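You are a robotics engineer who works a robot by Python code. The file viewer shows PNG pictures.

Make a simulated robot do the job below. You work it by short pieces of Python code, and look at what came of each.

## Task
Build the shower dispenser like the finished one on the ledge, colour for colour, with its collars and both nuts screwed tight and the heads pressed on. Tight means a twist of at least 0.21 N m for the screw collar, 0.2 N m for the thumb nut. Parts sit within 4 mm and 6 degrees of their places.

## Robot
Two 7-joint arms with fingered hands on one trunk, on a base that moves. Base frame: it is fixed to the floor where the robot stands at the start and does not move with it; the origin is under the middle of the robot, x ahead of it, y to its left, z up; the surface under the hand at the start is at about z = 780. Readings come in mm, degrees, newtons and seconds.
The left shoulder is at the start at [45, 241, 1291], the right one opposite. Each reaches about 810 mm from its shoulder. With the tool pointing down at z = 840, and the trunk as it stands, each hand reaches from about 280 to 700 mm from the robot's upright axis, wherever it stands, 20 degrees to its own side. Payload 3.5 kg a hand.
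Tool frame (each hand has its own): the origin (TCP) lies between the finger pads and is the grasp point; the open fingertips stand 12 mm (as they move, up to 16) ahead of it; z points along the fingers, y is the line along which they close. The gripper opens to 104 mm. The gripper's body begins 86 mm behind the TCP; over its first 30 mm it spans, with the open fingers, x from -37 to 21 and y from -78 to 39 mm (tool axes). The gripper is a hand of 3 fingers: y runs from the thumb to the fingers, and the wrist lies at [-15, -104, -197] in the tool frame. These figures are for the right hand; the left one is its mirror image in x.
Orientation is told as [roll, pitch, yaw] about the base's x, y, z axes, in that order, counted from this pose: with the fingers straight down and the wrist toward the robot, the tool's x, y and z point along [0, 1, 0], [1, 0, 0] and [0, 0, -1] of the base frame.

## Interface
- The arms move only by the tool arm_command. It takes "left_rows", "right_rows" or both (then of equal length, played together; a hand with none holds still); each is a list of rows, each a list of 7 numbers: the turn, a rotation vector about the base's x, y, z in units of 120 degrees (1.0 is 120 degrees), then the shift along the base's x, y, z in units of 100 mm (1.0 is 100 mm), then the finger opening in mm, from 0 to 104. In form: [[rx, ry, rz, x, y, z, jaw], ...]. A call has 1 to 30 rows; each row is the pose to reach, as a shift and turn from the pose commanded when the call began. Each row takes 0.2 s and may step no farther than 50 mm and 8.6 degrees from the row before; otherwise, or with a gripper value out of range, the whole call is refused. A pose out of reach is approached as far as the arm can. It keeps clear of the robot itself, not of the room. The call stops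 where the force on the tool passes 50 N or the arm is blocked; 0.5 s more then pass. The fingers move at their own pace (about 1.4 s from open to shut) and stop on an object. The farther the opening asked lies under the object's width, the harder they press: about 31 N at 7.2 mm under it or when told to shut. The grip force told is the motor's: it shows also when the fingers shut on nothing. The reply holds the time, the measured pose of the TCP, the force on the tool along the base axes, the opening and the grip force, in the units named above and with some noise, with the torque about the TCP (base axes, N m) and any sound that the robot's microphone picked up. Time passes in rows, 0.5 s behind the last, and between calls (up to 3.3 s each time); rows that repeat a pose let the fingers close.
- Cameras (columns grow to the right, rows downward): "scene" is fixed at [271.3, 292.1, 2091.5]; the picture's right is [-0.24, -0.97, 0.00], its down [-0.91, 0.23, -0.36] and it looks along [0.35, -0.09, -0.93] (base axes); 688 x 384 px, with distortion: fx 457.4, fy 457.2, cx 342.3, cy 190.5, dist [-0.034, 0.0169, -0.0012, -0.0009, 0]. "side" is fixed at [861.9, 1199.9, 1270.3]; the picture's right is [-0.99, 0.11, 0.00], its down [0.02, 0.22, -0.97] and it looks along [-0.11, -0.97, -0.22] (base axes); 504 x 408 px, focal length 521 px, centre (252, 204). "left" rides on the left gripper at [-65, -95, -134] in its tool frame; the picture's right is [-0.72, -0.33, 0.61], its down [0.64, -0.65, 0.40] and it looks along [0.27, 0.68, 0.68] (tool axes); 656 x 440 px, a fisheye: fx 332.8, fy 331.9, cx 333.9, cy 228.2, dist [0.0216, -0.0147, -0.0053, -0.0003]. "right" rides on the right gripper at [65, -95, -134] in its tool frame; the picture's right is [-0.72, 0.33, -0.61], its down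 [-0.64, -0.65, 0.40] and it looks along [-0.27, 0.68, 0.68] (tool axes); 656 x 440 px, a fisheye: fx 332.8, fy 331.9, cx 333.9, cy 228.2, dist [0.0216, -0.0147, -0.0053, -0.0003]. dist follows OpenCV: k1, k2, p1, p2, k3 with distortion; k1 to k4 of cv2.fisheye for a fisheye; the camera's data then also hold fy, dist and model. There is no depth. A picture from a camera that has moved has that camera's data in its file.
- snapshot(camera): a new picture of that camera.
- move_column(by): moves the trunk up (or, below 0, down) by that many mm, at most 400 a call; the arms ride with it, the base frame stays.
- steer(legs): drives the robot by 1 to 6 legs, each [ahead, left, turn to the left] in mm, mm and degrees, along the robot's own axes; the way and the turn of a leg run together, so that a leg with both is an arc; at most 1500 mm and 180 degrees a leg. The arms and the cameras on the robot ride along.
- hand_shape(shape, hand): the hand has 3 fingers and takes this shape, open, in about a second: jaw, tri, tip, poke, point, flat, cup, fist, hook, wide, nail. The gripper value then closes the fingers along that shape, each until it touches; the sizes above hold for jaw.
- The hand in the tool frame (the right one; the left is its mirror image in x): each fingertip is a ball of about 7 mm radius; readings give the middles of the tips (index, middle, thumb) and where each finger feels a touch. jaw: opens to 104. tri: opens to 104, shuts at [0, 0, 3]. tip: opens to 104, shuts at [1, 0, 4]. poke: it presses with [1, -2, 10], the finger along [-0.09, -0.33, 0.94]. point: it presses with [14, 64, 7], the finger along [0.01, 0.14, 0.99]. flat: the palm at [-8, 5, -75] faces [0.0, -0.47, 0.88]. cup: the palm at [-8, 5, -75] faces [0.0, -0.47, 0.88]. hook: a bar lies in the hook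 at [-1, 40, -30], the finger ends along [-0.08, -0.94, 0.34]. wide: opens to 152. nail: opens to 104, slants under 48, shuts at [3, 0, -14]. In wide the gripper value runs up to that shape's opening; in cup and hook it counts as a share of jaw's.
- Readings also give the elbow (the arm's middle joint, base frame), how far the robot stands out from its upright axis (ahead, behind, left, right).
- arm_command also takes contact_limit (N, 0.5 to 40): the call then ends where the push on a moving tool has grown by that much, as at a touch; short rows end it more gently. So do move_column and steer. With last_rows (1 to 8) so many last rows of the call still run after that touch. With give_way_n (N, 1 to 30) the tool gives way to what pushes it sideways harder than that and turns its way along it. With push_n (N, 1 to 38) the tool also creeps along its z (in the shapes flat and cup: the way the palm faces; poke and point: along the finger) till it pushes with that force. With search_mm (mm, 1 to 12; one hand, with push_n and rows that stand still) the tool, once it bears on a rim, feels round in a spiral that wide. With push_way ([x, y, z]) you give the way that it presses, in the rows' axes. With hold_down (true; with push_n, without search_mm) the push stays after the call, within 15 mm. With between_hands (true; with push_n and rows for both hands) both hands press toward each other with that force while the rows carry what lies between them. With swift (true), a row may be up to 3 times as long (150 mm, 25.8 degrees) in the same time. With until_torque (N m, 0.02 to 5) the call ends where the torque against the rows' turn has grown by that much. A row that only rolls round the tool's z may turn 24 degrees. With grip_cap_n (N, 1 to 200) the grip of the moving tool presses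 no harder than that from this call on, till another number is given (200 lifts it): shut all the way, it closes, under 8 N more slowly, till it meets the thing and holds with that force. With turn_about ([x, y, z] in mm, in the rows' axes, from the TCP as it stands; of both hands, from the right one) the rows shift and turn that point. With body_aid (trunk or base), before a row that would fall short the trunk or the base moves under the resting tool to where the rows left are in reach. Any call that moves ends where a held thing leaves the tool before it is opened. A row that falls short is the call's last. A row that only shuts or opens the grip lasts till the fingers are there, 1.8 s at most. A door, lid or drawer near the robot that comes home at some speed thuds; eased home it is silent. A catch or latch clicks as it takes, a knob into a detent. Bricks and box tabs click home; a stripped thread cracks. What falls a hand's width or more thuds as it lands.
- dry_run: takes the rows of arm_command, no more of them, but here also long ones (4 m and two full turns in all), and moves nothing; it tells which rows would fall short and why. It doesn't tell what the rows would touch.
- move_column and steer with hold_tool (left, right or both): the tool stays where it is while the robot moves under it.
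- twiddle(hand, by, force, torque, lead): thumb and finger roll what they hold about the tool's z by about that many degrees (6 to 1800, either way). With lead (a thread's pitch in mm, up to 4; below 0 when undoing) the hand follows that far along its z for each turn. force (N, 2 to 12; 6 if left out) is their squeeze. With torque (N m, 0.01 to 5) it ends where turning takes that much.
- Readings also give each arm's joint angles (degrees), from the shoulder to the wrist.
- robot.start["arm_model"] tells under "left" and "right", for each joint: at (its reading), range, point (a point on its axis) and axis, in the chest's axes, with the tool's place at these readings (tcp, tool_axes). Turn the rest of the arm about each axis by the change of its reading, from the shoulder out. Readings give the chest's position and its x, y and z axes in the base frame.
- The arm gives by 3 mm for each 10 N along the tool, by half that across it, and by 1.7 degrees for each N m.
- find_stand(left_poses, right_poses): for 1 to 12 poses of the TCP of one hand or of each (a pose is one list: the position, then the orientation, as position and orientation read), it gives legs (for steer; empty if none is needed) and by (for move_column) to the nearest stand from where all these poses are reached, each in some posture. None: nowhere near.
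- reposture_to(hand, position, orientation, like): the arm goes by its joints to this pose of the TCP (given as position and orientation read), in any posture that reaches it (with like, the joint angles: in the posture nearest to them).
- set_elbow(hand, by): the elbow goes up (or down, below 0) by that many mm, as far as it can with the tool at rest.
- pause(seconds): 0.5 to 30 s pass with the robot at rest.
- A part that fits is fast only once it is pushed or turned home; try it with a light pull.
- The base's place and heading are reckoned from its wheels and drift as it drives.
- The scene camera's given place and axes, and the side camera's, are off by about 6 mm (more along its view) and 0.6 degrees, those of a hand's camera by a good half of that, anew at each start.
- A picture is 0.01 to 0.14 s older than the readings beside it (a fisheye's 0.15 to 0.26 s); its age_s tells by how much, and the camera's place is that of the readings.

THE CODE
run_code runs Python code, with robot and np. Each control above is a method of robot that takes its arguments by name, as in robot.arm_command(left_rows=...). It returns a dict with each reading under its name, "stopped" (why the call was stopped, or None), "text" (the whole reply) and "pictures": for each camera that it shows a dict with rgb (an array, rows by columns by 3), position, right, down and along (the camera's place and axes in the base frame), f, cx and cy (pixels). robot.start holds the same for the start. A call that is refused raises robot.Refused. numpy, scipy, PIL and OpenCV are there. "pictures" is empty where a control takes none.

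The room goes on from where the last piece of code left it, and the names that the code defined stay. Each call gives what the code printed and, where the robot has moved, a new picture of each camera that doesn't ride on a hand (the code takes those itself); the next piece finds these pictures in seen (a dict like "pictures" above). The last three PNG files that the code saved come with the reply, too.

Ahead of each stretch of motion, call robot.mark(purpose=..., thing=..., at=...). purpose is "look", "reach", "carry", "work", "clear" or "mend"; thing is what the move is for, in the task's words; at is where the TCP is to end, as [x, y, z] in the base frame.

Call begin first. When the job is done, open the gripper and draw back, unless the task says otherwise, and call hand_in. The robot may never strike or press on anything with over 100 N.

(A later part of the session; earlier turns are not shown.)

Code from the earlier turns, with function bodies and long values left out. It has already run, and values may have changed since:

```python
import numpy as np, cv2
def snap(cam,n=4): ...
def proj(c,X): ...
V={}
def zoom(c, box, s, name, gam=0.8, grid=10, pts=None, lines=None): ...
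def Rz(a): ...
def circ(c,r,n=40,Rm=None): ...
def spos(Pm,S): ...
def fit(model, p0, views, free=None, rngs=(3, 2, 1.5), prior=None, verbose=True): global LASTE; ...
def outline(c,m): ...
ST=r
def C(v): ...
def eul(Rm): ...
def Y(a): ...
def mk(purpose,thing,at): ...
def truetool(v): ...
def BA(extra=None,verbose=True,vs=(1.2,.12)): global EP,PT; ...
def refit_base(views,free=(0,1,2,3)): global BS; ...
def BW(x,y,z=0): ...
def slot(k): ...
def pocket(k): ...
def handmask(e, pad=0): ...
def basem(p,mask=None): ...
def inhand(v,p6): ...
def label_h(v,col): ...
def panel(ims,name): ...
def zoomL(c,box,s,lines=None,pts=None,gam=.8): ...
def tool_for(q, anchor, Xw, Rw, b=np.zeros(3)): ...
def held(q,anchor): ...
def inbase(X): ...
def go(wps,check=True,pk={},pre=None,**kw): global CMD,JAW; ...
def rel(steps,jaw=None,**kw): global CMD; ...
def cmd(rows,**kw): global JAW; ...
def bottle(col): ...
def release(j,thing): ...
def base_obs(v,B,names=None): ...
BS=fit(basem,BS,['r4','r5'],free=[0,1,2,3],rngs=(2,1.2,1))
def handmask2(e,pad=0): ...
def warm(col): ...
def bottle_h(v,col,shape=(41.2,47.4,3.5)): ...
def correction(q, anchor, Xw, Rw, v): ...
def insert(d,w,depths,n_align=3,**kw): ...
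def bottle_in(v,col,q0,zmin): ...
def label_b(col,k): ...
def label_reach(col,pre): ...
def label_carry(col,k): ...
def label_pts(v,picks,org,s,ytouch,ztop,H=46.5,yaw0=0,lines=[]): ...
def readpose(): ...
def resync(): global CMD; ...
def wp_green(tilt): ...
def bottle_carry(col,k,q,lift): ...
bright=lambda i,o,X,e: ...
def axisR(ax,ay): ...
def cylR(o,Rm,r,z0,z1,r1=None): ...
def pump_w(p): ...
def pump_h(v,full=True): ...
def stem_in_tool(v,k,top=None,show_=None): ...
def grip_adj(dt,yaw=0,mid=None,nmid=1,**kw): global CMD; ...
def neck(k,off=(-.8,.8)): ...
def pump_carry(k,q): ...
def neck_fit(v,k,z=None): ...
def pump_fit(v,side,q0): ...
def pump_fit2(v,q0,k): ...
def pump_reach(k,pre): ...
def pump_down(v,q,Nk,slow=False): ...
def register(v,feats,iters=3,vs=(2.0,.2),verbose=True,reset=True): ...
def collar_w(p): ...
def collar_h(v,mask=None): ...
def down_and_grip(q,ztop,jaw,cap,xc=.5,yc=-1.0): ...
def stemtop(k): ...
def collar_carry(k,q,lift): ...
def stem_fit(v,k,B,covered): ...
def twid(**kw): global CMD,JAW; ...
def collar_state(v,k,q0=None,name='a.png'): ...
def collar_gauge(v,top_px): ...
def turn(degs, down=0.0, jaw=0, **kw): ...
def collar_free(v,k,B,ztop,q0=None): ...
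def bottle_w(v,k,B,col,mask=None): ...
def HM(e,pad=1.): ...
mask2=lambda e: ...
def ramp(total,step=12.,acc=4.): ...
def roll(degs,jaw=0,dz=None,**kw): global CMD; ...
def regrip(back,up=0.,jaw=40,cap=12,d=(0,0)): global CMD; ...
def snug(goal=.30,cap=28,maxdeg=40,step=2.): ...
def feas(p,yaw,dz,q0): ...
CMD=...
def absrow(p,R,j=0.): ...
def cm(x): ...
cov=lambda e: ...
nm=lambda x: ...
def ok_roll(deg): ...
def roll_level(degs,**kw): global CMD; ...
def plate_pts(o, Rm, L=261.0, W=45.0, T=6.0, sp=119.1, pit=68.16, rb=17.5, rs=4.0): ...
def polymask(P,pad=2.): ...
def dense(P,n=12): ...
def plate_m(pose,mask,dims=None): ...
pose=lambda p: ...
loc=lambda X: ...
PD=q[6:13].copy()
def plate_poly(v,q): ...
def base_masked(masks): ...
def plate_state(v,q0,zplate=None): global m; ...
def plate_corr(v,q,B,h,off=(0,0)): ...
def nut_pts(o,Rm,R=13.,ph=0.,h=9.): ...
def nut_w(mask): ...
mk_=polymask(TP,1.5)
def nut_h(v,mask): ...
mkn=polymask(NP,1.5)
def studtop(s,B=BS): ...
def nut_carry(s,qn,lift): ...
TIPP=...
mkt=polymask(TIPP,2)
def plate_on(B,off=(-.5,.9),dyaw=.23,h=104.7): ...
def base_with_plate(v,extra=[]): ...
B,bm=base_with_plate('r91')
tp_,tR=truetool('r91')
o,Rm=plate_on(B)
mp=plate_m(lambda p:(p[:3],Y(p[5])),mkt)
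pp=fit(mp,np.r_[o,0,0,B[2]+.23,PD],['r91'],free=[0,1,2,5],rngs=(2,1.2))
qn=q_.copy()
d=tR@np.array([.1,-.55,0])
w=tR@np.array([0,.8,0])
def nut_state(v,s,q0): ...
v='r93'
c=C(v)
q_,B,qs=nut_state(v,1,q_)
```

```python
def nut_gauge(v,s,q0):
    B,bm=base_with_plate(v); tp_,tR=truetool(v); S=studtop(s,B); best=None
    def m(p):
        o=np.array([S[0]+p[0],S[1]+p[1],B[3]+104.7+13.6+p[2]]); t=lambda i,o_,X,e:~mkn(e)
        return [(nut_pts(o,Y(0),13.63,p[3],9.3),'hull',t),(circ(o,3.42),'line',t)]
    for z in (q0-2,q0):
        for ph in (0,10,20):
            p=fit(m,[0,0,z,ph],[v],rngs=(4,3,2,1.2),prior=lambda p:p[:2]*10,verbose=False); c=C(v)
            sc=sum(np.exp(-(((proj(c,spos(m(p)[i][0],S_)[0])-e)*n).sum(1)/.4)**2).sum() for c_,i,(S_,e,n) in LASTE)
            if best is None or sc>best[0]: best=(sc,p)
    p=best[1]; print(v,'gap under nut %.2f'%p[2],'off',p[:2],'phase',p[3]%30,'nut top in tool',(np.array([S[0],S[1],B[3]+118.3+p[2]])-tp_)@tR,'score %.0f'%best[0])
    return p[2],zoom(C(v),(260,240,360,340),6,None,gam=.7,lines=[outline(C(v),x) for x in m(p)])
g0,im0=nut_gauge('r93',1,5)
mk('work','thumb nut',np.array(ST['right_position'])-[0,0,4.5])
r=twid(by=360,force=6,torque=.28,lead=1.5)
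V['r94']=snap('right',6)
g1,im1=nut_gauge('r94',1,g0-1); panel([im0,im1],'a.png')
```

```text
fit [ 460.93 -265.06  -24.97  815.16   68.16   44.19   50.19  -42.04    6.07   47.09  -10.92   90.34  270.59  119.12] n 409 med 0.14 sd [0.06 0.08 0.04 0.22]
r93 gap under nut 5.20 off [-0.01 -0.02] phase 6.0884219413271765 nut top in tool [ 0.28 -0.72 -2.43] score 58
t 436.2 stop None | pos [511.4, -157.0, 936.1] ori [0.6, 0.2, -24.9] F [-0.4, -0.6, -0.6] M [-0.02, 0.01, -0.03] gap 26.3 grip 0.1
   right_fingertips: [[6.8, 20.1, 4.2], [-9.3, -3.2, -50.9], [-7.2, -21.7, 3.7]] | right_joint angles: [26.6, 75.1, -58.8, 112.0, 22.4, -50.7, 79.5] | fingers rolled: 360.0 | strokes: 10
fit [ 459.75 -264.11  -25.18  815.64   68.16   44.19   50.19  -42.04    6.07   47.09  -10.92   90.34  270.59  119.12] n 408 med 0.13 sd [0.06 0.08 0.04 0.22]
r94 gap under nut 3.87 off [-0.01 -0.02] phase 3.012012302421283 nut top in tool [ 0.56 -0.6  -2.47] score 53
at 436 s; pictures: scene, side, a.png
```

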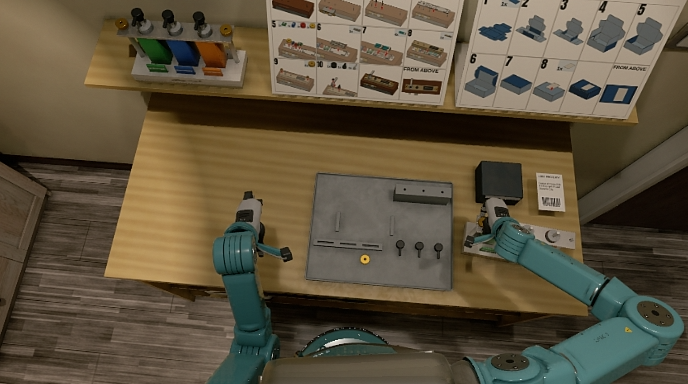

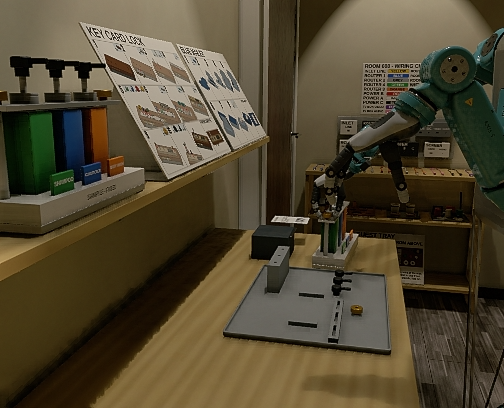

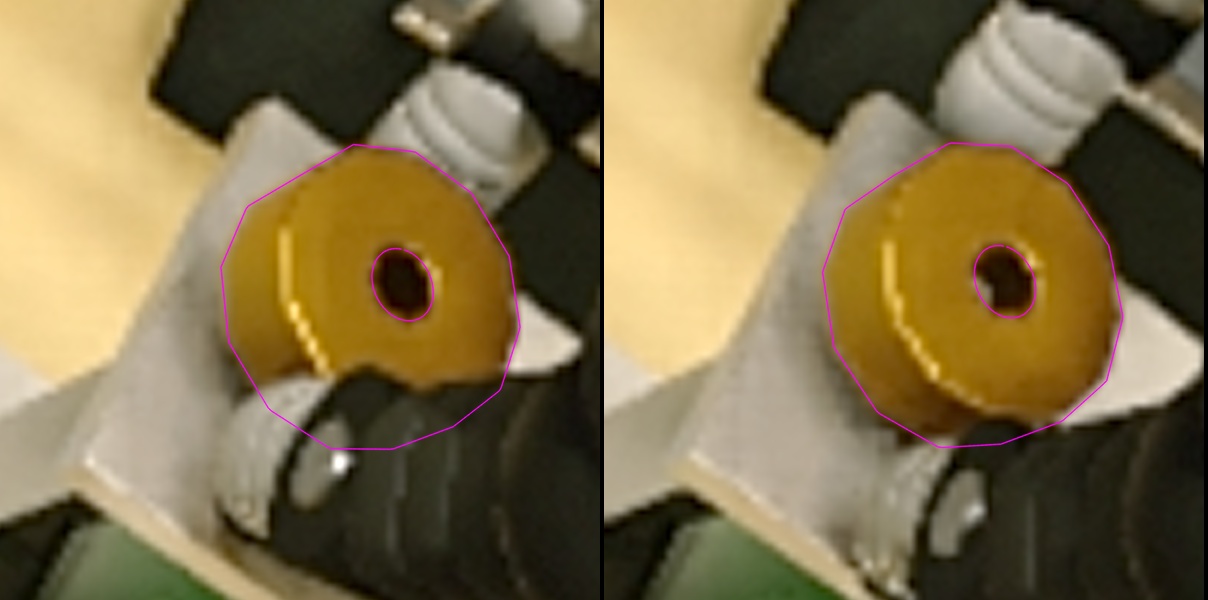

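```python
r=twid(by=1080,force=6,torque=.28,lead=1.0)
print(r['text'].split('chest axes')[-1])
V['r95']=snap('right',6)
g2,im2=nut_gauge('r95',1,1.0); panel([im1,im2],'a.png')
```

```text
t 497.6 stop None | pos [511.2, -158.5, 931.1] ori [0.6, 0.1, -25.2] F [-0.1, -1.3, 0.3] M [-0.01, 0.0, 0.01] gap 24.5 grip 0.1
   right_mean force: [-0.74, 0.4, 0.07] | right_fingertips: [[8.5, 19.8, 3.6], [-8.5, -4.2, -51.8], [-8.1, -20.3, 3.3]] | right_joint angles: [26.3, 74.7, -58.8, 111.6, 21.9, -50.7, 80.0] | fingers rolled: 1078.0 | strokes: 30
: [[0.9935, -0.1055, -0.0423], [0.1056, 0.9944, 0.0], [0.0421, -0.0045, 0.9991]]
fingers rolled: 1078.0
strokes: 30
fit [ 460.99 -264.74  -24.96  815.3    68.16   44.19   50.19  -42.04    6.07   47.09  -10.92   90.34  270.59  119.12] n 418 med 0.13 sd [0.06 0.07 0.04 0.2 ]
r95 gap under nut 0.72 off [ 0.   -0.76] phase 13.429118979985295 nut top in tool [ 0.71 -0.59 -2.2 ] score 53
at 498 s; pictures: scene, side, a.png
```

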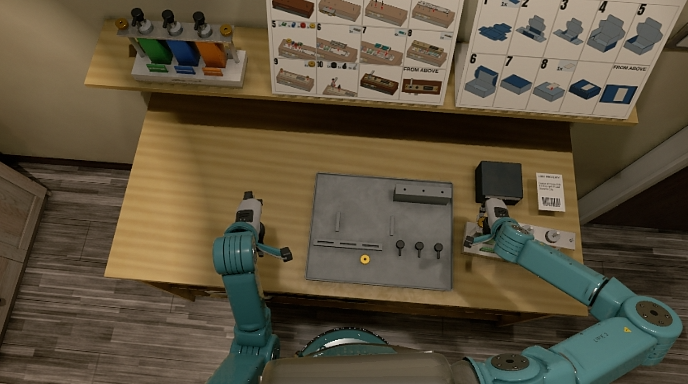

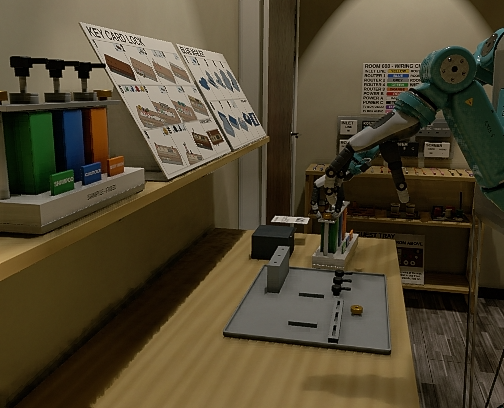

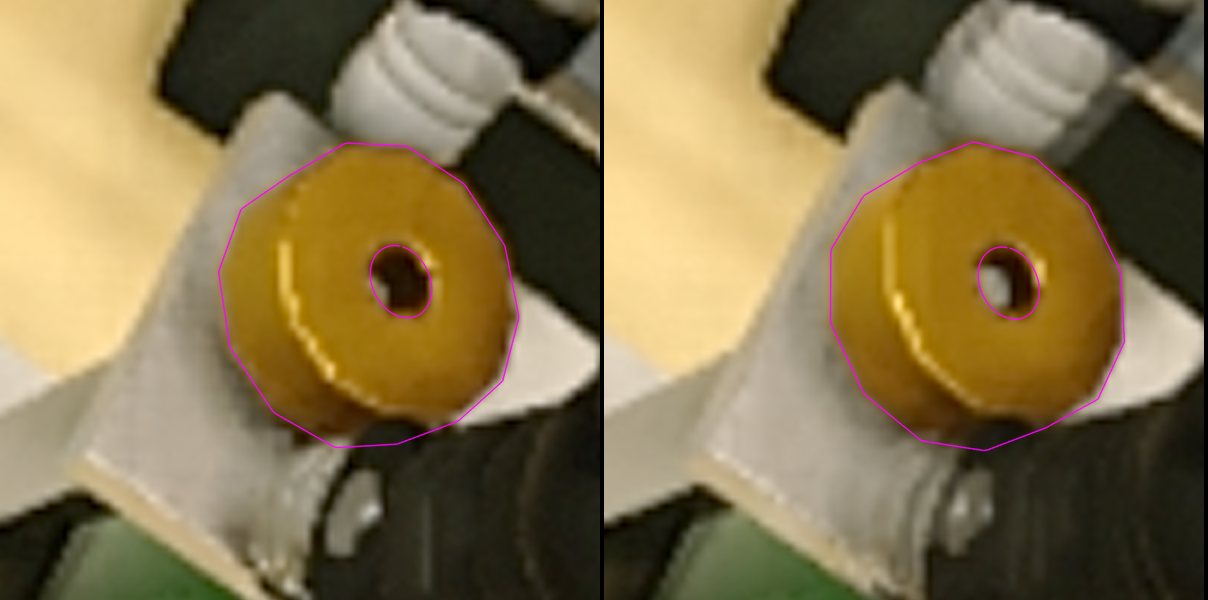

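```python
resync(); qc=CMD[1]@np.array([.3,-.3,0])
r=cmd([[0.,0,0,0,0,.015,30.],[0.,0,0,qc[0]/100,qc[1]/100,.015,30.],[0.,0,0,qc[0]/100,qc[1]/100,.015,0.]],grip_cap_n=22)
V['r96']=snap('right',3)
m0=r['right_moment'][2]
r=roll_level(ramp(66,4,2),until_torque=.2)
V['r97']=snap('right',4)
g3,im3=nut_gauge('r97',1,.5); panel([zoom(C('r96'),(260,240,360,340),6,None,gam=.7),im3],'a.png')
```

```text
t 499.6 stop None | pos [510.1, -157.6, 933.8] ori [0.5, 0.2, -25.4] F [-3.4, -2.2, 0.6] M [-0.02, -0.01, -0.11] gap 17.0 grip 22.0
   right_fingertips: [[2.5, 16.2, 3.8], [-8.4, -3.0, -52.9], [0.2, -17.8, 3.9]] | right_touch: [[2.1, 12.0, 4.4], -, [-0.3, -13.4, 3.2]] | right_joint angles: [26.4, 74.7, -58.7, 111.8, 21.9, -51.0, 80.1] | right joints allow a turn about the tool's z of: [130.0, -30.0] | chest position: [166.9, 289.1, 1348.0]
t 503.0 stop stopped in row 10 (right hand): the torque grew by the amount asked; the commanded pose is now the measured one | pos [509.7, -156.4, 932.7] ori [0.3, -0.2, -55.7] F [-1.9, -1.0, 1.0] M [0.03, -0.03, 0.19] gap 16.6 grip 21.8
   right_fingertips: [[2.1, 16.4, 4.2], [-8.9, -2.5, -58.8], [0.8, -17.5, 2.3]] | right_touch: [[2.7, 13.3, 3.9], -, [1.8, -14.3, 3.3]] | right_joint angles: [26.4, 64.5, -54.2, 111.9, 19.2, -79.8, 101.3] | right joints allow a turn about the tool's z of: [100.0, -60.0] | chest position: [166.9, 289.3, 1348.1]
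fit [ 459.54 -264.63  -24.97  814.98   68.16   44.19   50.19  -42.04    6.07   47.09  -10.92   90.34  270.59  119.12] n 439 med 0.16 sd [0.04 0.08 0.02 0.16]
r97 gap under nut 1.11 off [-0.03 -0.  ] phase 27.814180693009416 nut top in tool [ 1.25 -0.21 -2.08] score 59
at 503 s; pictures: scene, side, a.png
```

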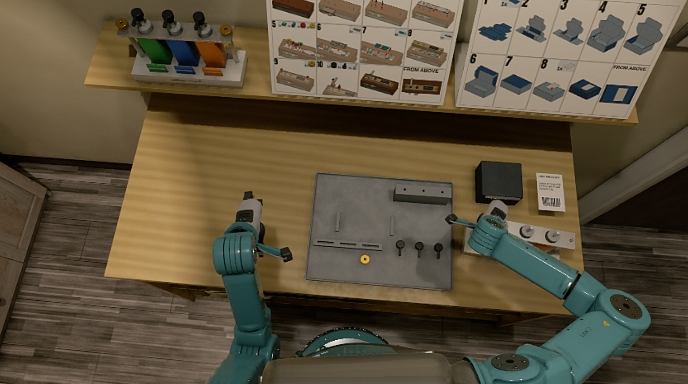

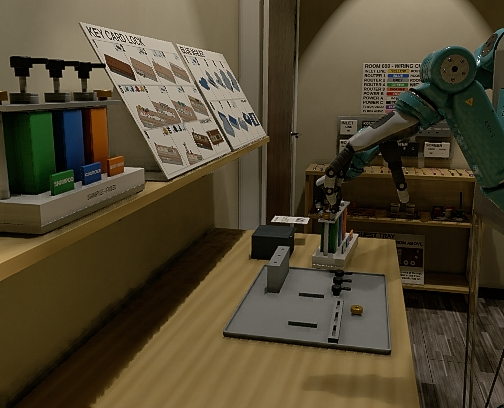

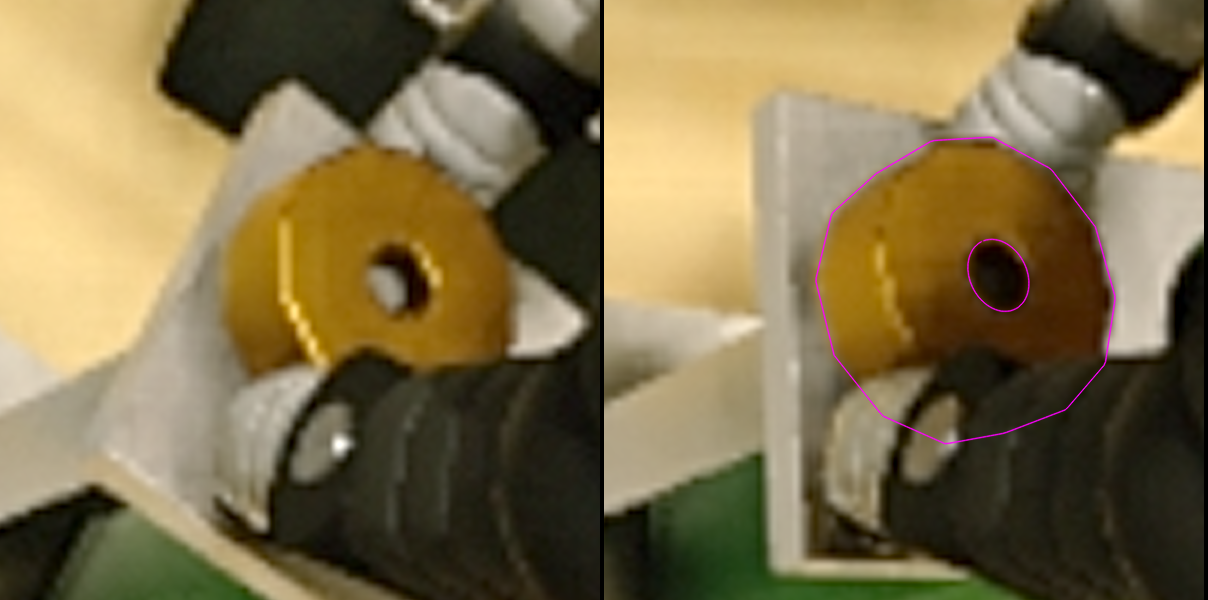

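```python
r=cmd([[0.]*7]*2,grip_cap_n=30); m0=r['right_moment'][2]
r=roll(np.arange(1,13)*1.6,until_torque=float(np.clip(.32-m0,.08,.16)))
V['r98']=snap('right',4)
g4,im4=nut_gauge('r98',1,.8); panel([im3,im4],'a.png')
```

```text
t 503.8 stop None | pos [509.5, -156.4, 932.3] ori [0.3, -0.2, -55.6] F [-3.0, -2.2, 0.5] M [-0.01, 0.01, 0.26] gap 15.8 grip 30.7
   right_mean force: [-2.56, -1.3, 0.19] | right_fingertips: [[0.2, 16.1, 4.7], [-8.9, -2.5, -58.8], [6.1, -17.6, 3.2]] | right_touch: [[0.0, 12.2, 3.9], -, [6.3, -12.5, 3.0]] | right_joint angles: [26.4, 64.5, -54.3, 111.9, 19.2, -79.7, 101.3] | right joints allow a turn about the tool's z of: [100.0, -60.0] | chest position: [166.9, 289.2, 1348.0]
t 506.5 stop None | pos [512.4, -156.0, 933.1] ori [0.3, 0.0, -74.8] F [1.5, -0.6, -0.5] M [-0.05, -0.02, 0.27] gap 15.0 grip 29.3
   right_fingertips: [[0.2, 16.1, 4.7], [-8.9, -2.5, -58.8], [-0.1, -17.5, 2.5]] | right_touch: [[-0.9, 13.2, 4.2], -, [-0.5, -13.9, 2.7]] | right_joint angles: [28.2, 56.6, -51.1, 107.4, 20.4, -94.8, 111.7] | right joints allow a turn about the tool's z of: [80.0, -80.0] | chest position: [167.5, 289.4, 1348.0]
fit [ 458.05 -262.93  -26.76  815.13   68.16   44.19   50.19  -42.04    6.07   47.09  -10.92   90.34  270.59  119.12] n 300 med 0.13 sd [0.12 0.09 0.05 0.25]
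r98 gap under nut 1.27 off [ 0.02 -0.  ] phase 28.61089466043897 nut top in tool [-0.94 -0.18 -2.48] score 44
at 506 s; pictures: scene, side, a.png
```

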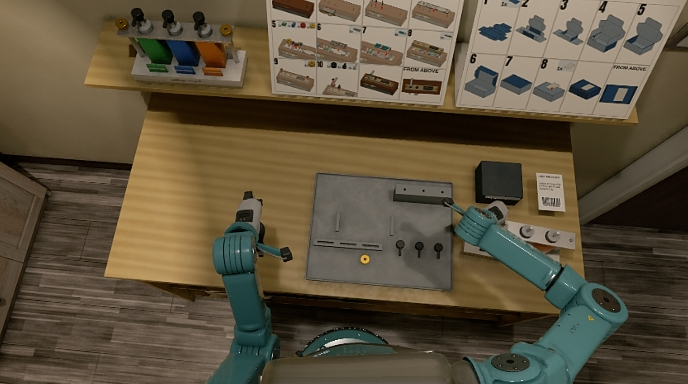

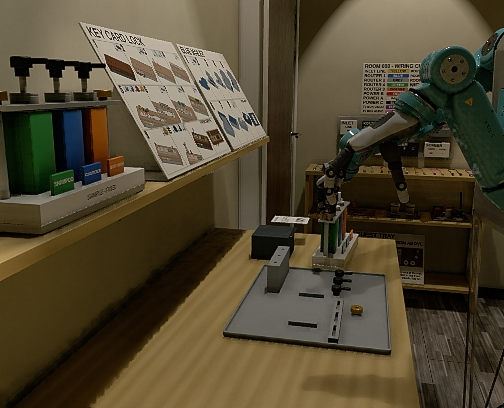

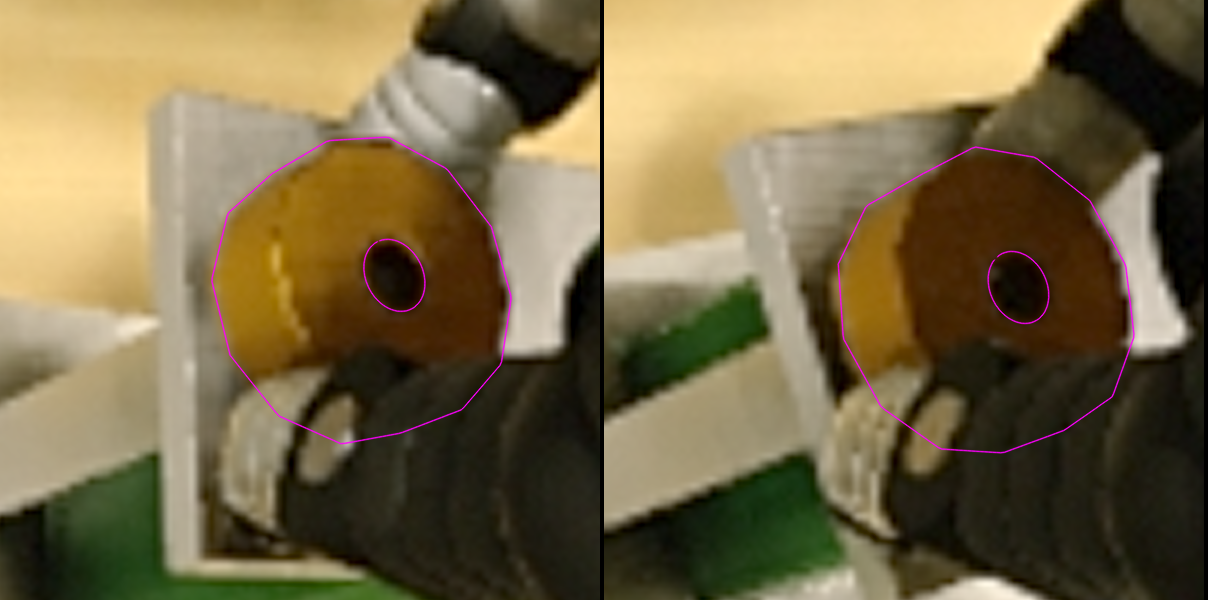

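```python
resync(); mk('clear','thumb nut',CMD[0]+[0,0,50])
r=cmd([[0,0,5/120,0,0,0,0.],[0,0,5/120,0,0,0,35.]]); CMD=(CMD[0],Rz(5)@CMD[1])
V['r99']=snap('right',4)
BS_old=BS.copy(); BS[:3]=[458.05,-262.93,-26.76]
B,bm=base_with_plate('r99'); g,im=nut_gauge('r99',1,1.)
c=C('r99'); zoom(c,(150,150,520,440),3.5,'a.png',gam=.7,lines=[outline(c,x) for x in bm(B)])
# the far nut's flats, from an earlier picture
for v_ in ('r80','r81'):
    for ph in (0,15):
        p=fit(nut_w(lambda e:np.zeros(len(e),bool)),[*PT['n1'],13.6,ph,9.3,3.4],[v_],free=[0,1,3,4],rngs=(4,3,2,1.2))
```

```text
t 508.1 stop None | pos [510.8, -156.5, 933.3] ori [0.3, -0.1, -70.2] F [-0.5, 0.6, 0.5] M [0.01, -0.03, -0.02] gap 35.3 grip 0.1
   right_fingertips: [[0.2, 25.0, 4.4], [-9.8, -3.9, -48.0], [-0.1, -25.6, 2.6]] | right_joint angles: [27.3, 58.5, -51.5, 108.8, 20.0, -91.5, 109.2] | right joints allow a turn about the tool's z of: [80.0, -70.0] | chest position: [167.3, 289.5, 1348.0]
fit [ 458.75 -265.18  -25.06  815.92   68.16   44.19   50.19  -42.04    6.07   47.09  -10.92   90.34  270.59  119.12] n 305 med 0.17 sd [0.12 0.1  0.06 0.27]
fit [ 458.75 -265.18  -25.06  815.92   68.16   44.19   50.19  -42.04    6.07   47.09  -10.92   90.34  270.59  119.12] n 305 med 0.17 sd [0.12 0.1  0.06 0.27]
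r99 gap under nut 0.88 off [-0.06  0.01] phase 17.04227183662877 nut top in tool [ 0.57 -0.63 -2.45] score 55
fit [517.47 156.19 799.46  12.95  -2.64   9.3    3.4 ] n 128 med 0.09 sd [0.03 0.03 0.02 0.57]
fit [517.47 156.19 799.46  12.96  27.24   9.3    3.4 ] n 128 med 0.08 sd [0.03 0.03 0.02 0.59]
fit [515.99 156.43 799.46  13.04  -2.68   9.3    3.4 ] n 154 med 0.28 sd [0.04 0.03 0.03 0.66]
fit [515.91 156.75 799.46  12.74  27.64   9.3    3.4 ] n 129 med 0.09 sd [0.02 0.02 0.02 0.6 ]
at 508 s; pictures: scene, side, a.png
```

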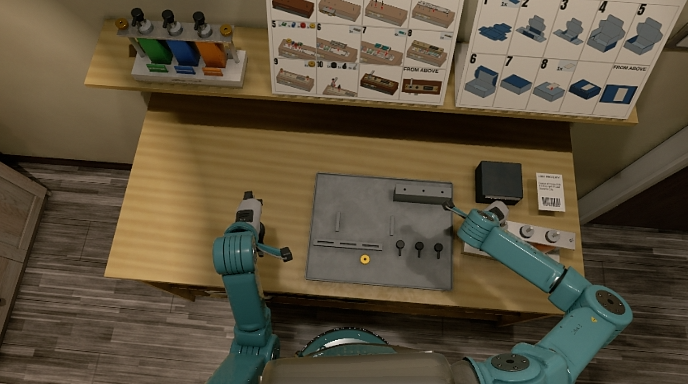

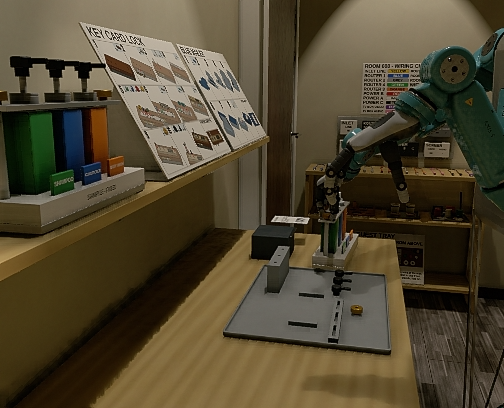

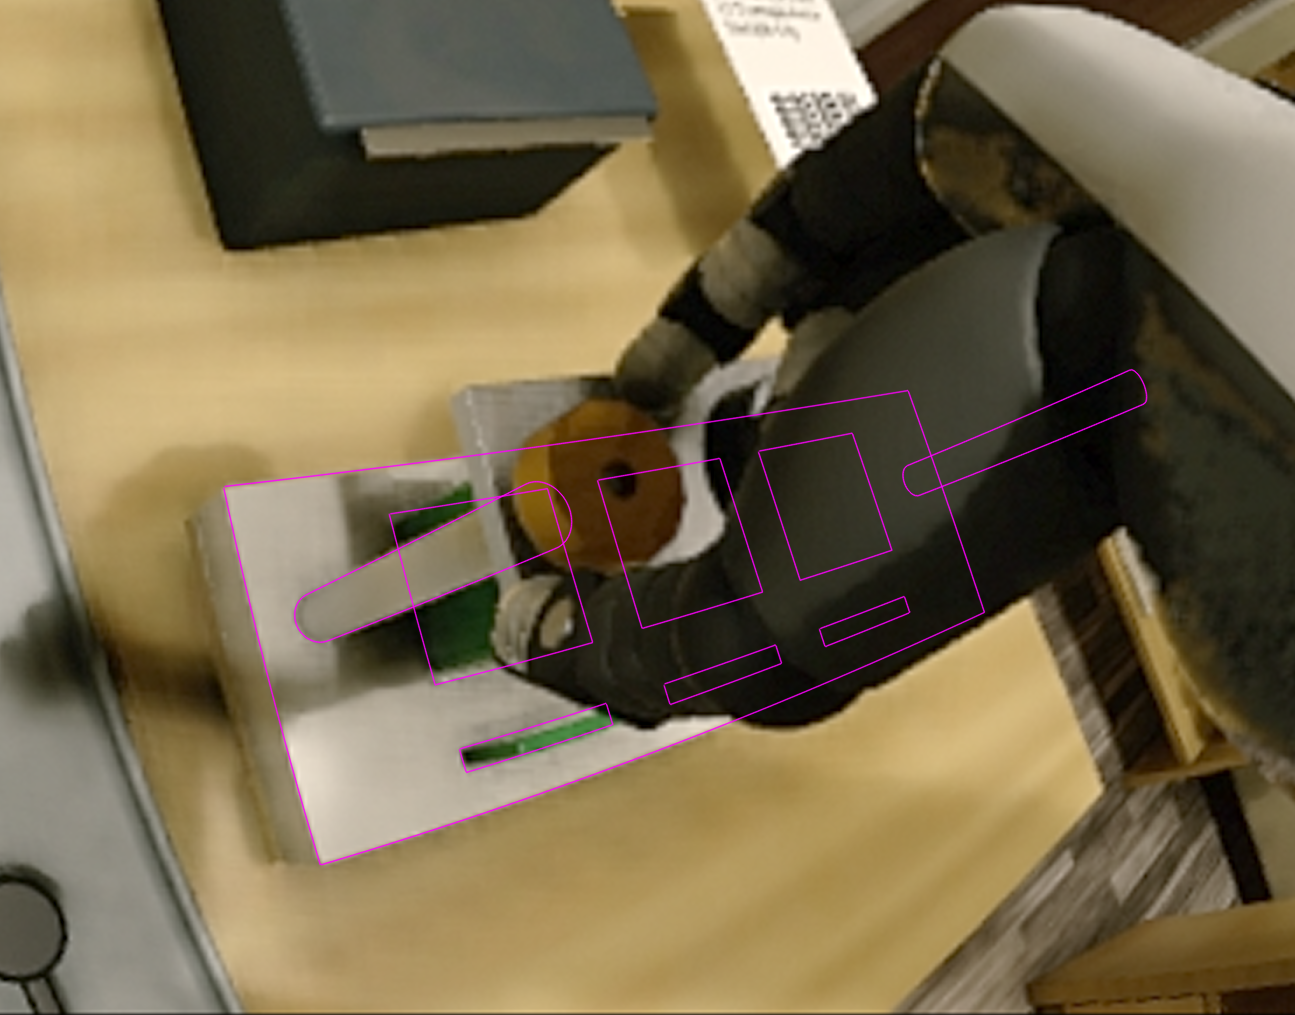

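```python
BS=BS_old.copy()
n1=np.array([516.6,156.6,799.46]); tp=np.r_[n1[:2],818.]
wps=[(CMD[0]+[0,0,42],Y(-66),37),(np.array([515,-20,965.]),Y(-25),37),(tp+[0,-8,55],Y(14),37),(tp,Y(17.6),37)]
mk('reach','thumb nut',tp-[0,0,19])
r=go(wps,pk=dict(v=38,w=8,acc=11,blend=[20,60,30],hold=2))
V['r100']=snap('right'); v='r100'; c=C(v); tp_,tR=truetool(v)
zt=tp_[2]-((tp_[2]+ST['right_position'][2])/2-799.46)
p=fit(nut_w(mk_),[n1[0],n1[1],zt,13.6,27.4,9.3,3.42],[v],free=[0,1,3,4],rngs=(5,3,2,1.2))
qn=(p[:3]-tp_)@tR; print(qn)
zoom(c,(200,200,420,400),5,'a.png',gam=.7,lines=[outline(c,x) for x in nut_w(mk_)(p)])
```

```text
t 511.8 stop None | pos [515.5, 154.2, 820.1] ori [0.1, 0.1, 17.3] F [0.9, -0.3, 0.8] M [0.0, -0.01, 0.06] gap 36.6 grip 0.0
   right_mean force: [0.14, 0.01, -0.36] | right_fingertips: [[0.5, 26.2, 3.8], [-9.6, -3.2, -46.7], [-0.5, -26.7, 2.8]] | right_joint angles: [31.1, 34.2, -78.4, 98.4, 3.7, -50.2, 59.4] | right joints allow a turn about the tool's z of: [110.0, -60.0] | chest position: [167.3, 289.4, 1347.7]
   at [514.5  153.58 818.47] [-0.06  0.06 17.23] err [-2.1  -3.02  0.47] 18 rows
fit [517.53 156.83 798.64  13.78  26.67   9.3    3.42] n 100 med 0.17 sd [0.06 0.05 0.04 1.19]
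[ 2.22  3.88 19.82]
at 512 s; pictures: scene, side, a.png
```

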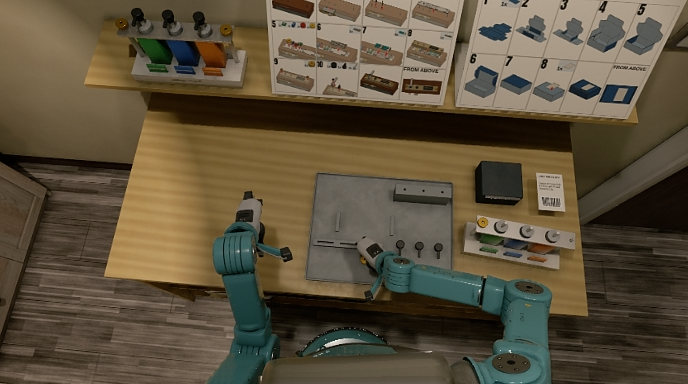

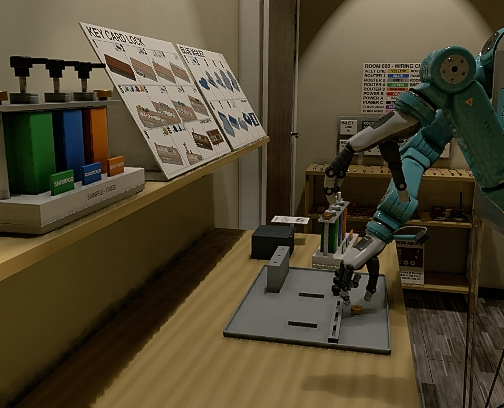

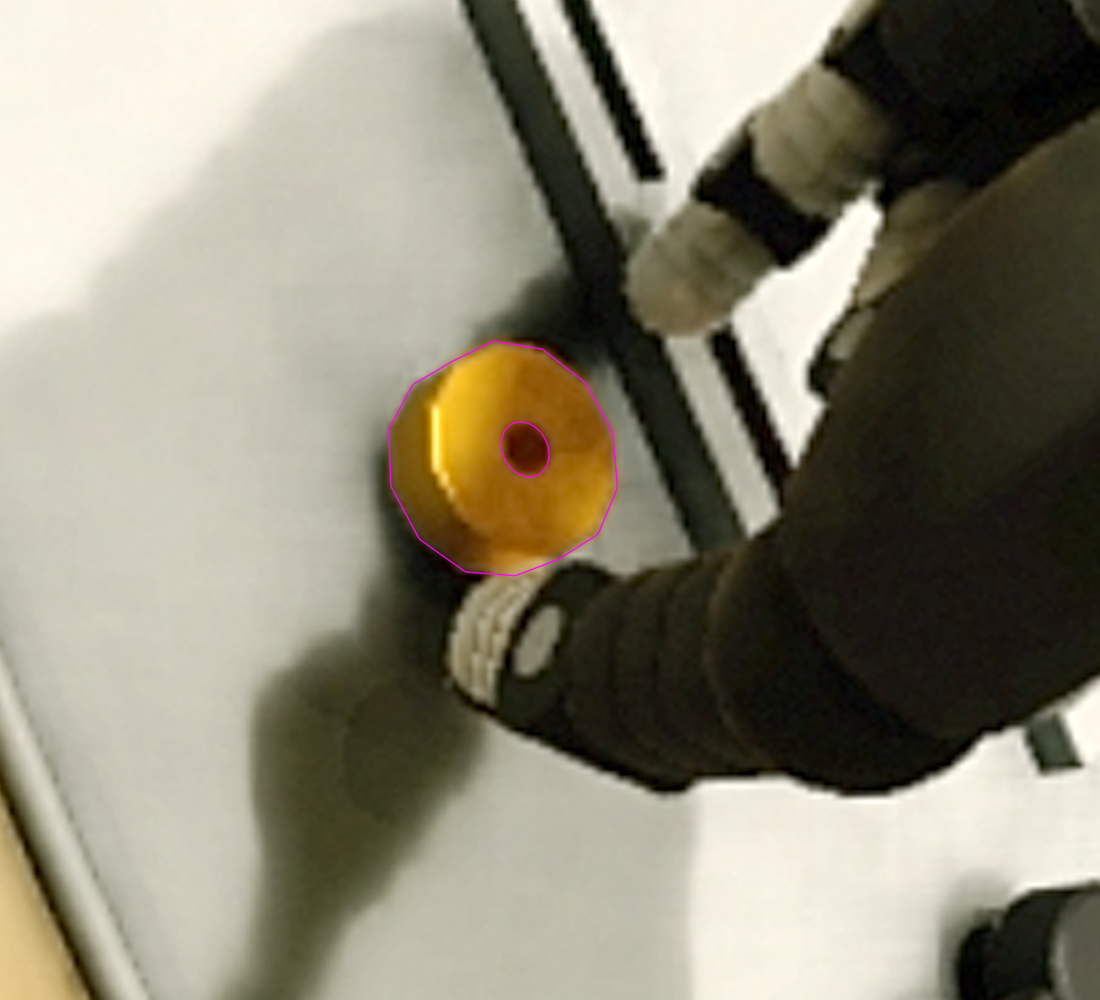

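```python
qn=np.array([2.45,3.5,19.2])
r=down_and_grip(qn,-.8,35,10,xc=.2,yc=-.3)
V['r101']=snap('right'); v='r101'; c=C(v)
qn=fit(nut_h(v,mkn),[.2,-.3,-1.2,0,0,13],[v],free=[0,1,3,4,5],rngs=(3,2,1.2),prior=lambda q:q[3:5]*.3)
im=zoom(c,(260,240,360,340),6,None,gam=.7,lines=[outline(c,x) for x in nut_h(v,mkn)(qn)])
if r['stopped'] is None and r['right_finger_gap']>15 and np.abs(qn[:2]).max()<2:
    r=nut_carry(-1,qn,[(CMD[0]+[0,0,60],Y(12),0),(np.array([505,-60,1000.]),Y(-10),0),(np.array([425,-335,1000.]),Y(-24),0)])
    V['r102']=snap('right',6); v='r102'; c=C(v)
    panel([im,zoom(c,(150,150,480,440),2.5,None,gam=.7)],'a.png')
```

```text
t 513.3 stop None | pos [518.6, 160.5, 799.7] ori [0.1, 0.1, 17.2] F [0.3, 1.2, -0.3] M [-0.01, 0.03, 0.0] gap 35.5 grip 0.0
   right_fingertips: [[-0.3, 25.1, 4.3], [-9.6, -3.2, -46.7], [0.3, -25.9, 2.8]] | right_joint angles: [31.1, 31.7, -79.8, 93.0, 2.1, -47.3, 61.1] | right joints allow a turn about the tool's z of: [100.0, -60.0] | chest position: [167.4, 289.4, 1347.8]
   at [517.79 158.34 798.91] [ 0.03 -0.03 17.18]
t 514.8 stop None | pos [518.6, 160.2, 799.4] ori [0.1, 0.1, 17.2] F [-0.1, 0.2, -0.1] M [0.02, 0.0, 0.03] gap 22.7 grip 10.3
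   right_mean force: [-0.02, -0.18, 0.12] | right_fingertips: [[-0.5, 16.1, 3.2], [-8.8, -2.4, -53.4], [-0.2, -19.0, 3.2]] | right_touch: [[0.7, 11.9, 4.1], -, [0.2, -14.5, 3.1]] | right_joint angles: [31.1, 31.7, -79.8, 92.9, 2.1, -47.2, 61.1] | right joints allow a turn about the tool's z of: [100.0, -60.0] | chest position: [167.4, 289.4, 1347.8]
fit [-0.97  0.08 -1.2   0.46  0.1  14.74] n 84 med 0.25 sd [0.08 0.13 0.83 0.76 1.55]
t 520.1 stop None | pos [403.6, -369.8, 950.4] ori [-0.2, 0.0, -25.3] F [-0.1, 0.3, 0.5] M [0.01, 0.01, -0.01] gap 21.1 grip 10.1
   right_mean force: [0.45, 0.05, -0.56] | right_fingertips: [[-0.5, 16.1, 3.2], [-9.3, -2.0, -58.4], [-0.2, -19.0, 3.2]] | right_touch: [[0.2, 12.2, 4.7], -, [-0.2, -14.0, 2.3]] | right_joint angles: [17.7, 96.6, -66.6, 88.2, 44.6, -5.0, 62.8] | right joints allow a turn about the tool's z of: [160.0, 0.0] | chest position: [167.3, 289.4, 1347.9]
   at [ 403.27 -370.57  948.64] [ -0.17  -0.03 -25.31] err [-1.48 -2.19 -0.36] 26 rows
at 520 s; pictures: scene, side, a.png
```

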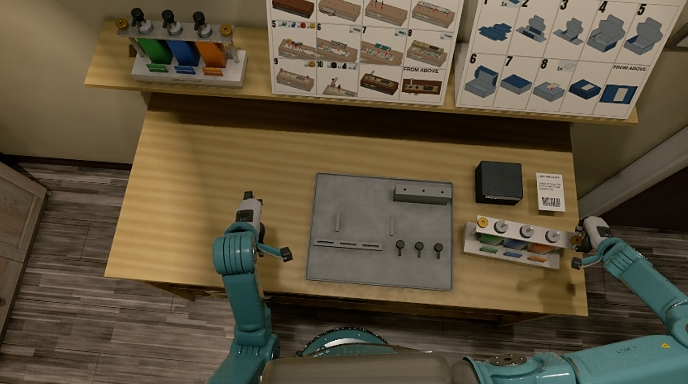

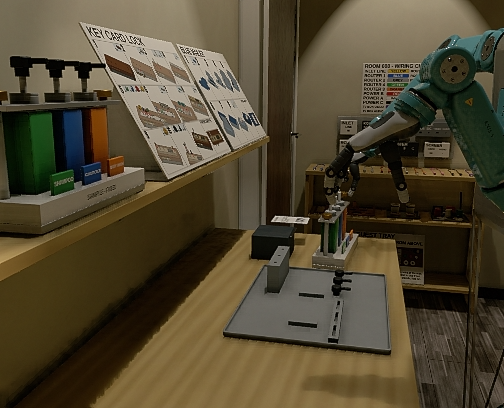

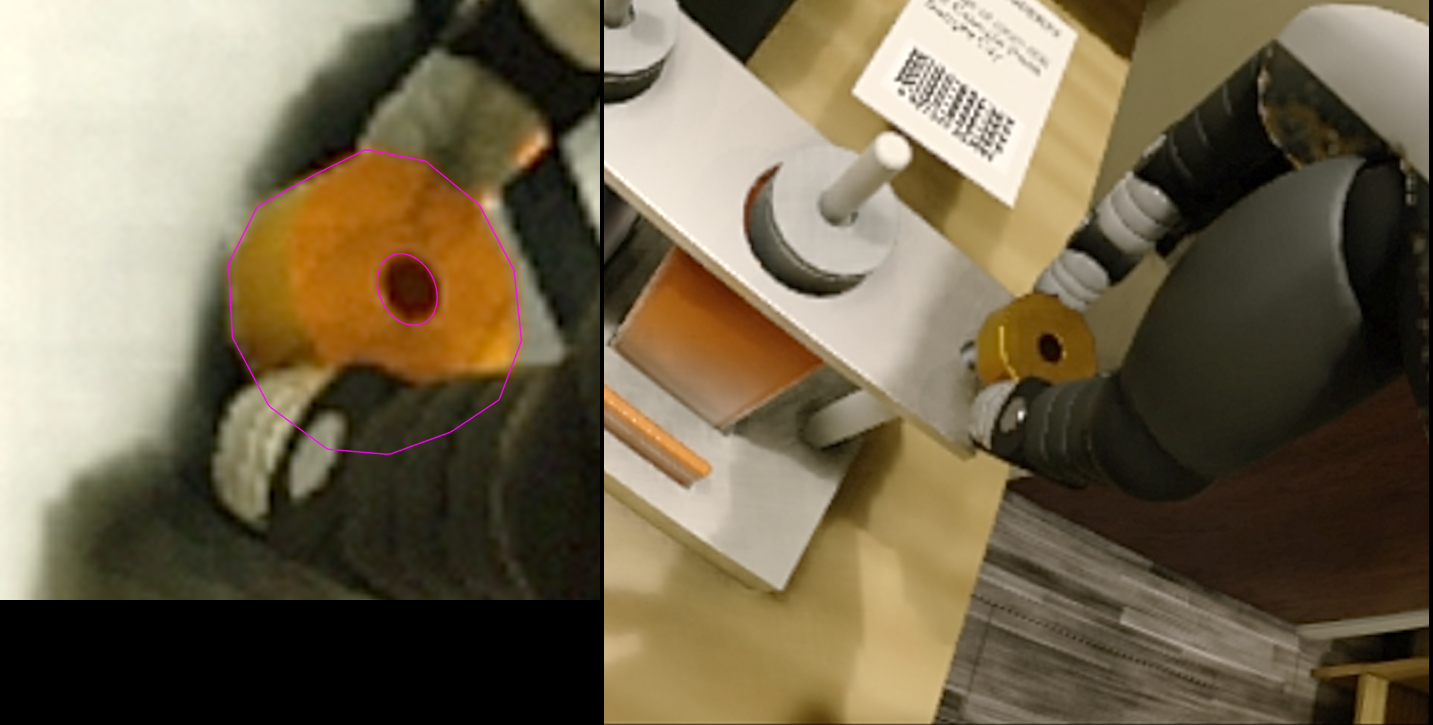

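```python
def studtop(s,B=None):
    B=BS if B is None else B
    return Rz(B[2])@np.array([0,s*119.12,0])+[B[0],B[1],B[3]+116.5]
v='r102'; c=C(v); B,bm=base_with_plate(v); tp_,tR=truetool(v)
print('stud top in tool',(studtop(-1,B)-tp_)@tR)
q_=fit(nut_h(v,mkn),np.r_[qn[:2],-1.7,qn[3:]],[v],free=[0,1,3,4,5],rngs=(3,2,1.2),prior=lambda q:q[3:5]*.3)
q_=fit(nut_h(v,mkn),q_,[v],rngs=(2,1.2),prior=lambda q:np.r_[q[3:5]*.3,(q[2]+1.7)*1.2]); qn=q_
o,Rm=plate_on(B); mp=plate_m(lambda p:(p[:3],Y(p[5])),mkt); pp=fit(mp,np.r_[o,0,0,B[2]+.23,PD],[v],free=[0,1,2,5],rngs=(3,2,1.2)); print('plate',Rz(B[2]).T@(pp[:3]-np.r_[B[:2],B[3]]),pp[5]-B[2])
zoom(c,(150,150,420,400),4.5,'a.png',gam=.7,lines=[outline(c,x) for x in bm(B)+nut_h(v,mkn)(qn)+[(cylR(studtop(-1,B),np.eye(3),3,0,-12),'hull',None)]])
d,w=correction(np.r_[qn[:5],0],[0,0,13.6],studtop(-1,B)+[0,0,3],Y(-42),v); print(d,w)
rows=[[float(a) for a in (*(w*f/120),*(d*f/100),0)] for f in (.12,.4,.72,.93,1)]
print(robot.dry_run(right_rows=rows)['text'])
```

```text
fit [ 460.1  -264.62  -25.18  814.77   68.16   44.19   50.19  -42.04    6.07   47.09  -10.92   90.34  270.59  119.12] n 579 med 0.09 sd [0.03 0.03 0.02 0.1 ]
stud top in tool [ 1.    6.34 17.37]
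fit [-1.3  -0.7  -1.7  -0.77 -0.42 13.83] n 84 med 0.2 sd [0.07 0.08 0.7  0.74 1.31]
fit [-1.39 -0.57 -1.52 -0.91 -0.39 14.15] n 86 med 0.18 sd [0.19 0.32 0.43 0.77 0.74 1.27]
fit [ 459.72 -263.57  919.07    0.      0.    -25.17  262.11   45.92    5.4   119.1    68.16   17.36    3.84] n 666 med 0.12 sd [0.05 0.03 0.07 0.01]
plate [ -0.79   0.79 104.3 ] 0.011953836384623884
[ 7.48 -1.18 -2.29] [  0.99   0.47 -16.69]
every row is in reach
right fingertips at the last pose, as now bent (base frame): [[424.0, -382.0, 943.0], [404.0, -377.0, 1006.0], [397.0, -357.0, 945.0]]
at 520 s; pictures: scene, side, a.png
```

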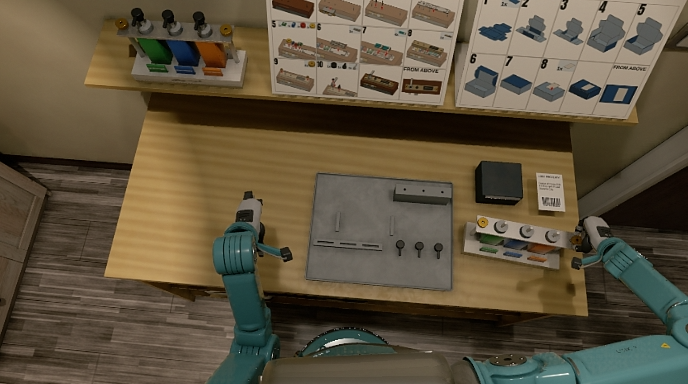

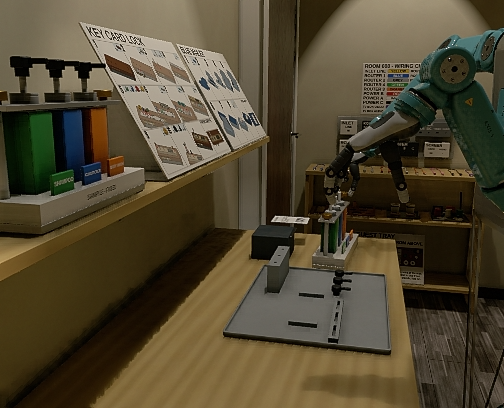

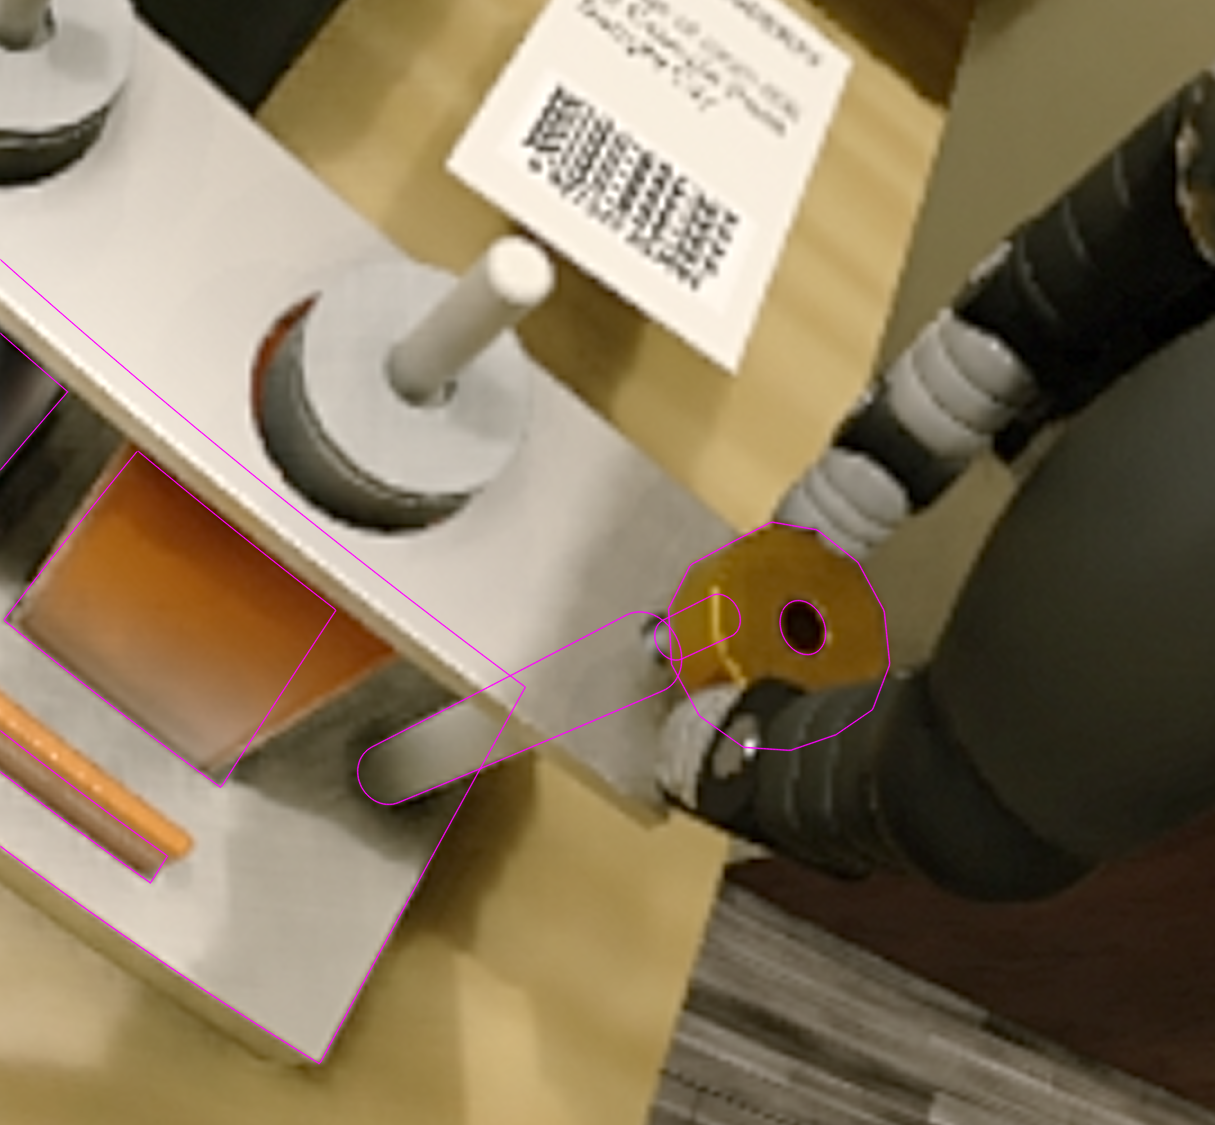

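```python
r=rel([np.r_[d*f,w*f] for f in (.12,.4,.72,.93,1,1,1)],contact_limit=3)
V['r103']=snap('right',6); v='r103'; c=C(v)
q_,B,qs=nut_state(v,-1,qn); tp_,tR=truetool(v)
d,w=correction(np.r_[q_[:5],0],[0,0,13.6],studtop(-1,B),Y(eul(tR)[2]),v); print(d,w)
zoom(c,(250,240,370,360),9,'a.png',gam=.7,lines=[outline(c,x) for x in nut_h(v,mkn)(q_)]+[outline(c,(cylR(studtop(-1,B),np.eye(3),3,0,-12),'hull',None))])
```

```text
t 521.7 stop None | pos [411.5, -369.1, 947.7] ori [0.6, 0.6, -41.9] F [0.5, -0.2, -0.7] M [0.01, -0.03, -0.02] gap 21.1 grip 10.3
   right_mean force: [-0.26, -0.12, -0.74] | right_fingertips: [[-0.5, 16.1, 3.2], [-9.3, -2.0, -58.4], [-0.2, -19.0, 3.2]] | right_touch: [[-0.6, 11.6, 3.8], -, [-0.1, -13.6, 2.6]] | right_joint angles: [27.4, 94.7, -71.9, 91.9, 34.5, -20.9, 84.9] | right joints allow a turn about the tool's z of: [140.0, -10.0] | chest position: [167.3, 289.4, 1347.9]
   at [ 409.81 -370.53  947.66] [  0.55   0.56 -41.79]
fit [ 458.69 -264.64  -24.94  815.37   68.16   44.19   50.19  -42.04    6.07   47.09  -10.92   90.34  270.59  119.12] n 446 med 0.14 sd [0.03 0.05 0.02 0.16]
fit [-1.09 -0.73 -1.52  0.14  0.55 13.25] n 89 med 0.17 sd [0.06 0.08 0.69 0.71 1.3 ]
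stud top in tool [-2.64  0.56 15.76] TCP over base 132.28933314999733 nut bottom over plate (z as held) 15.507676456474925
[-0.09 -1.81 -3.72] [-1.28  0.22  0.  ]
at 522 s; pictures: scene, side, a.png
```

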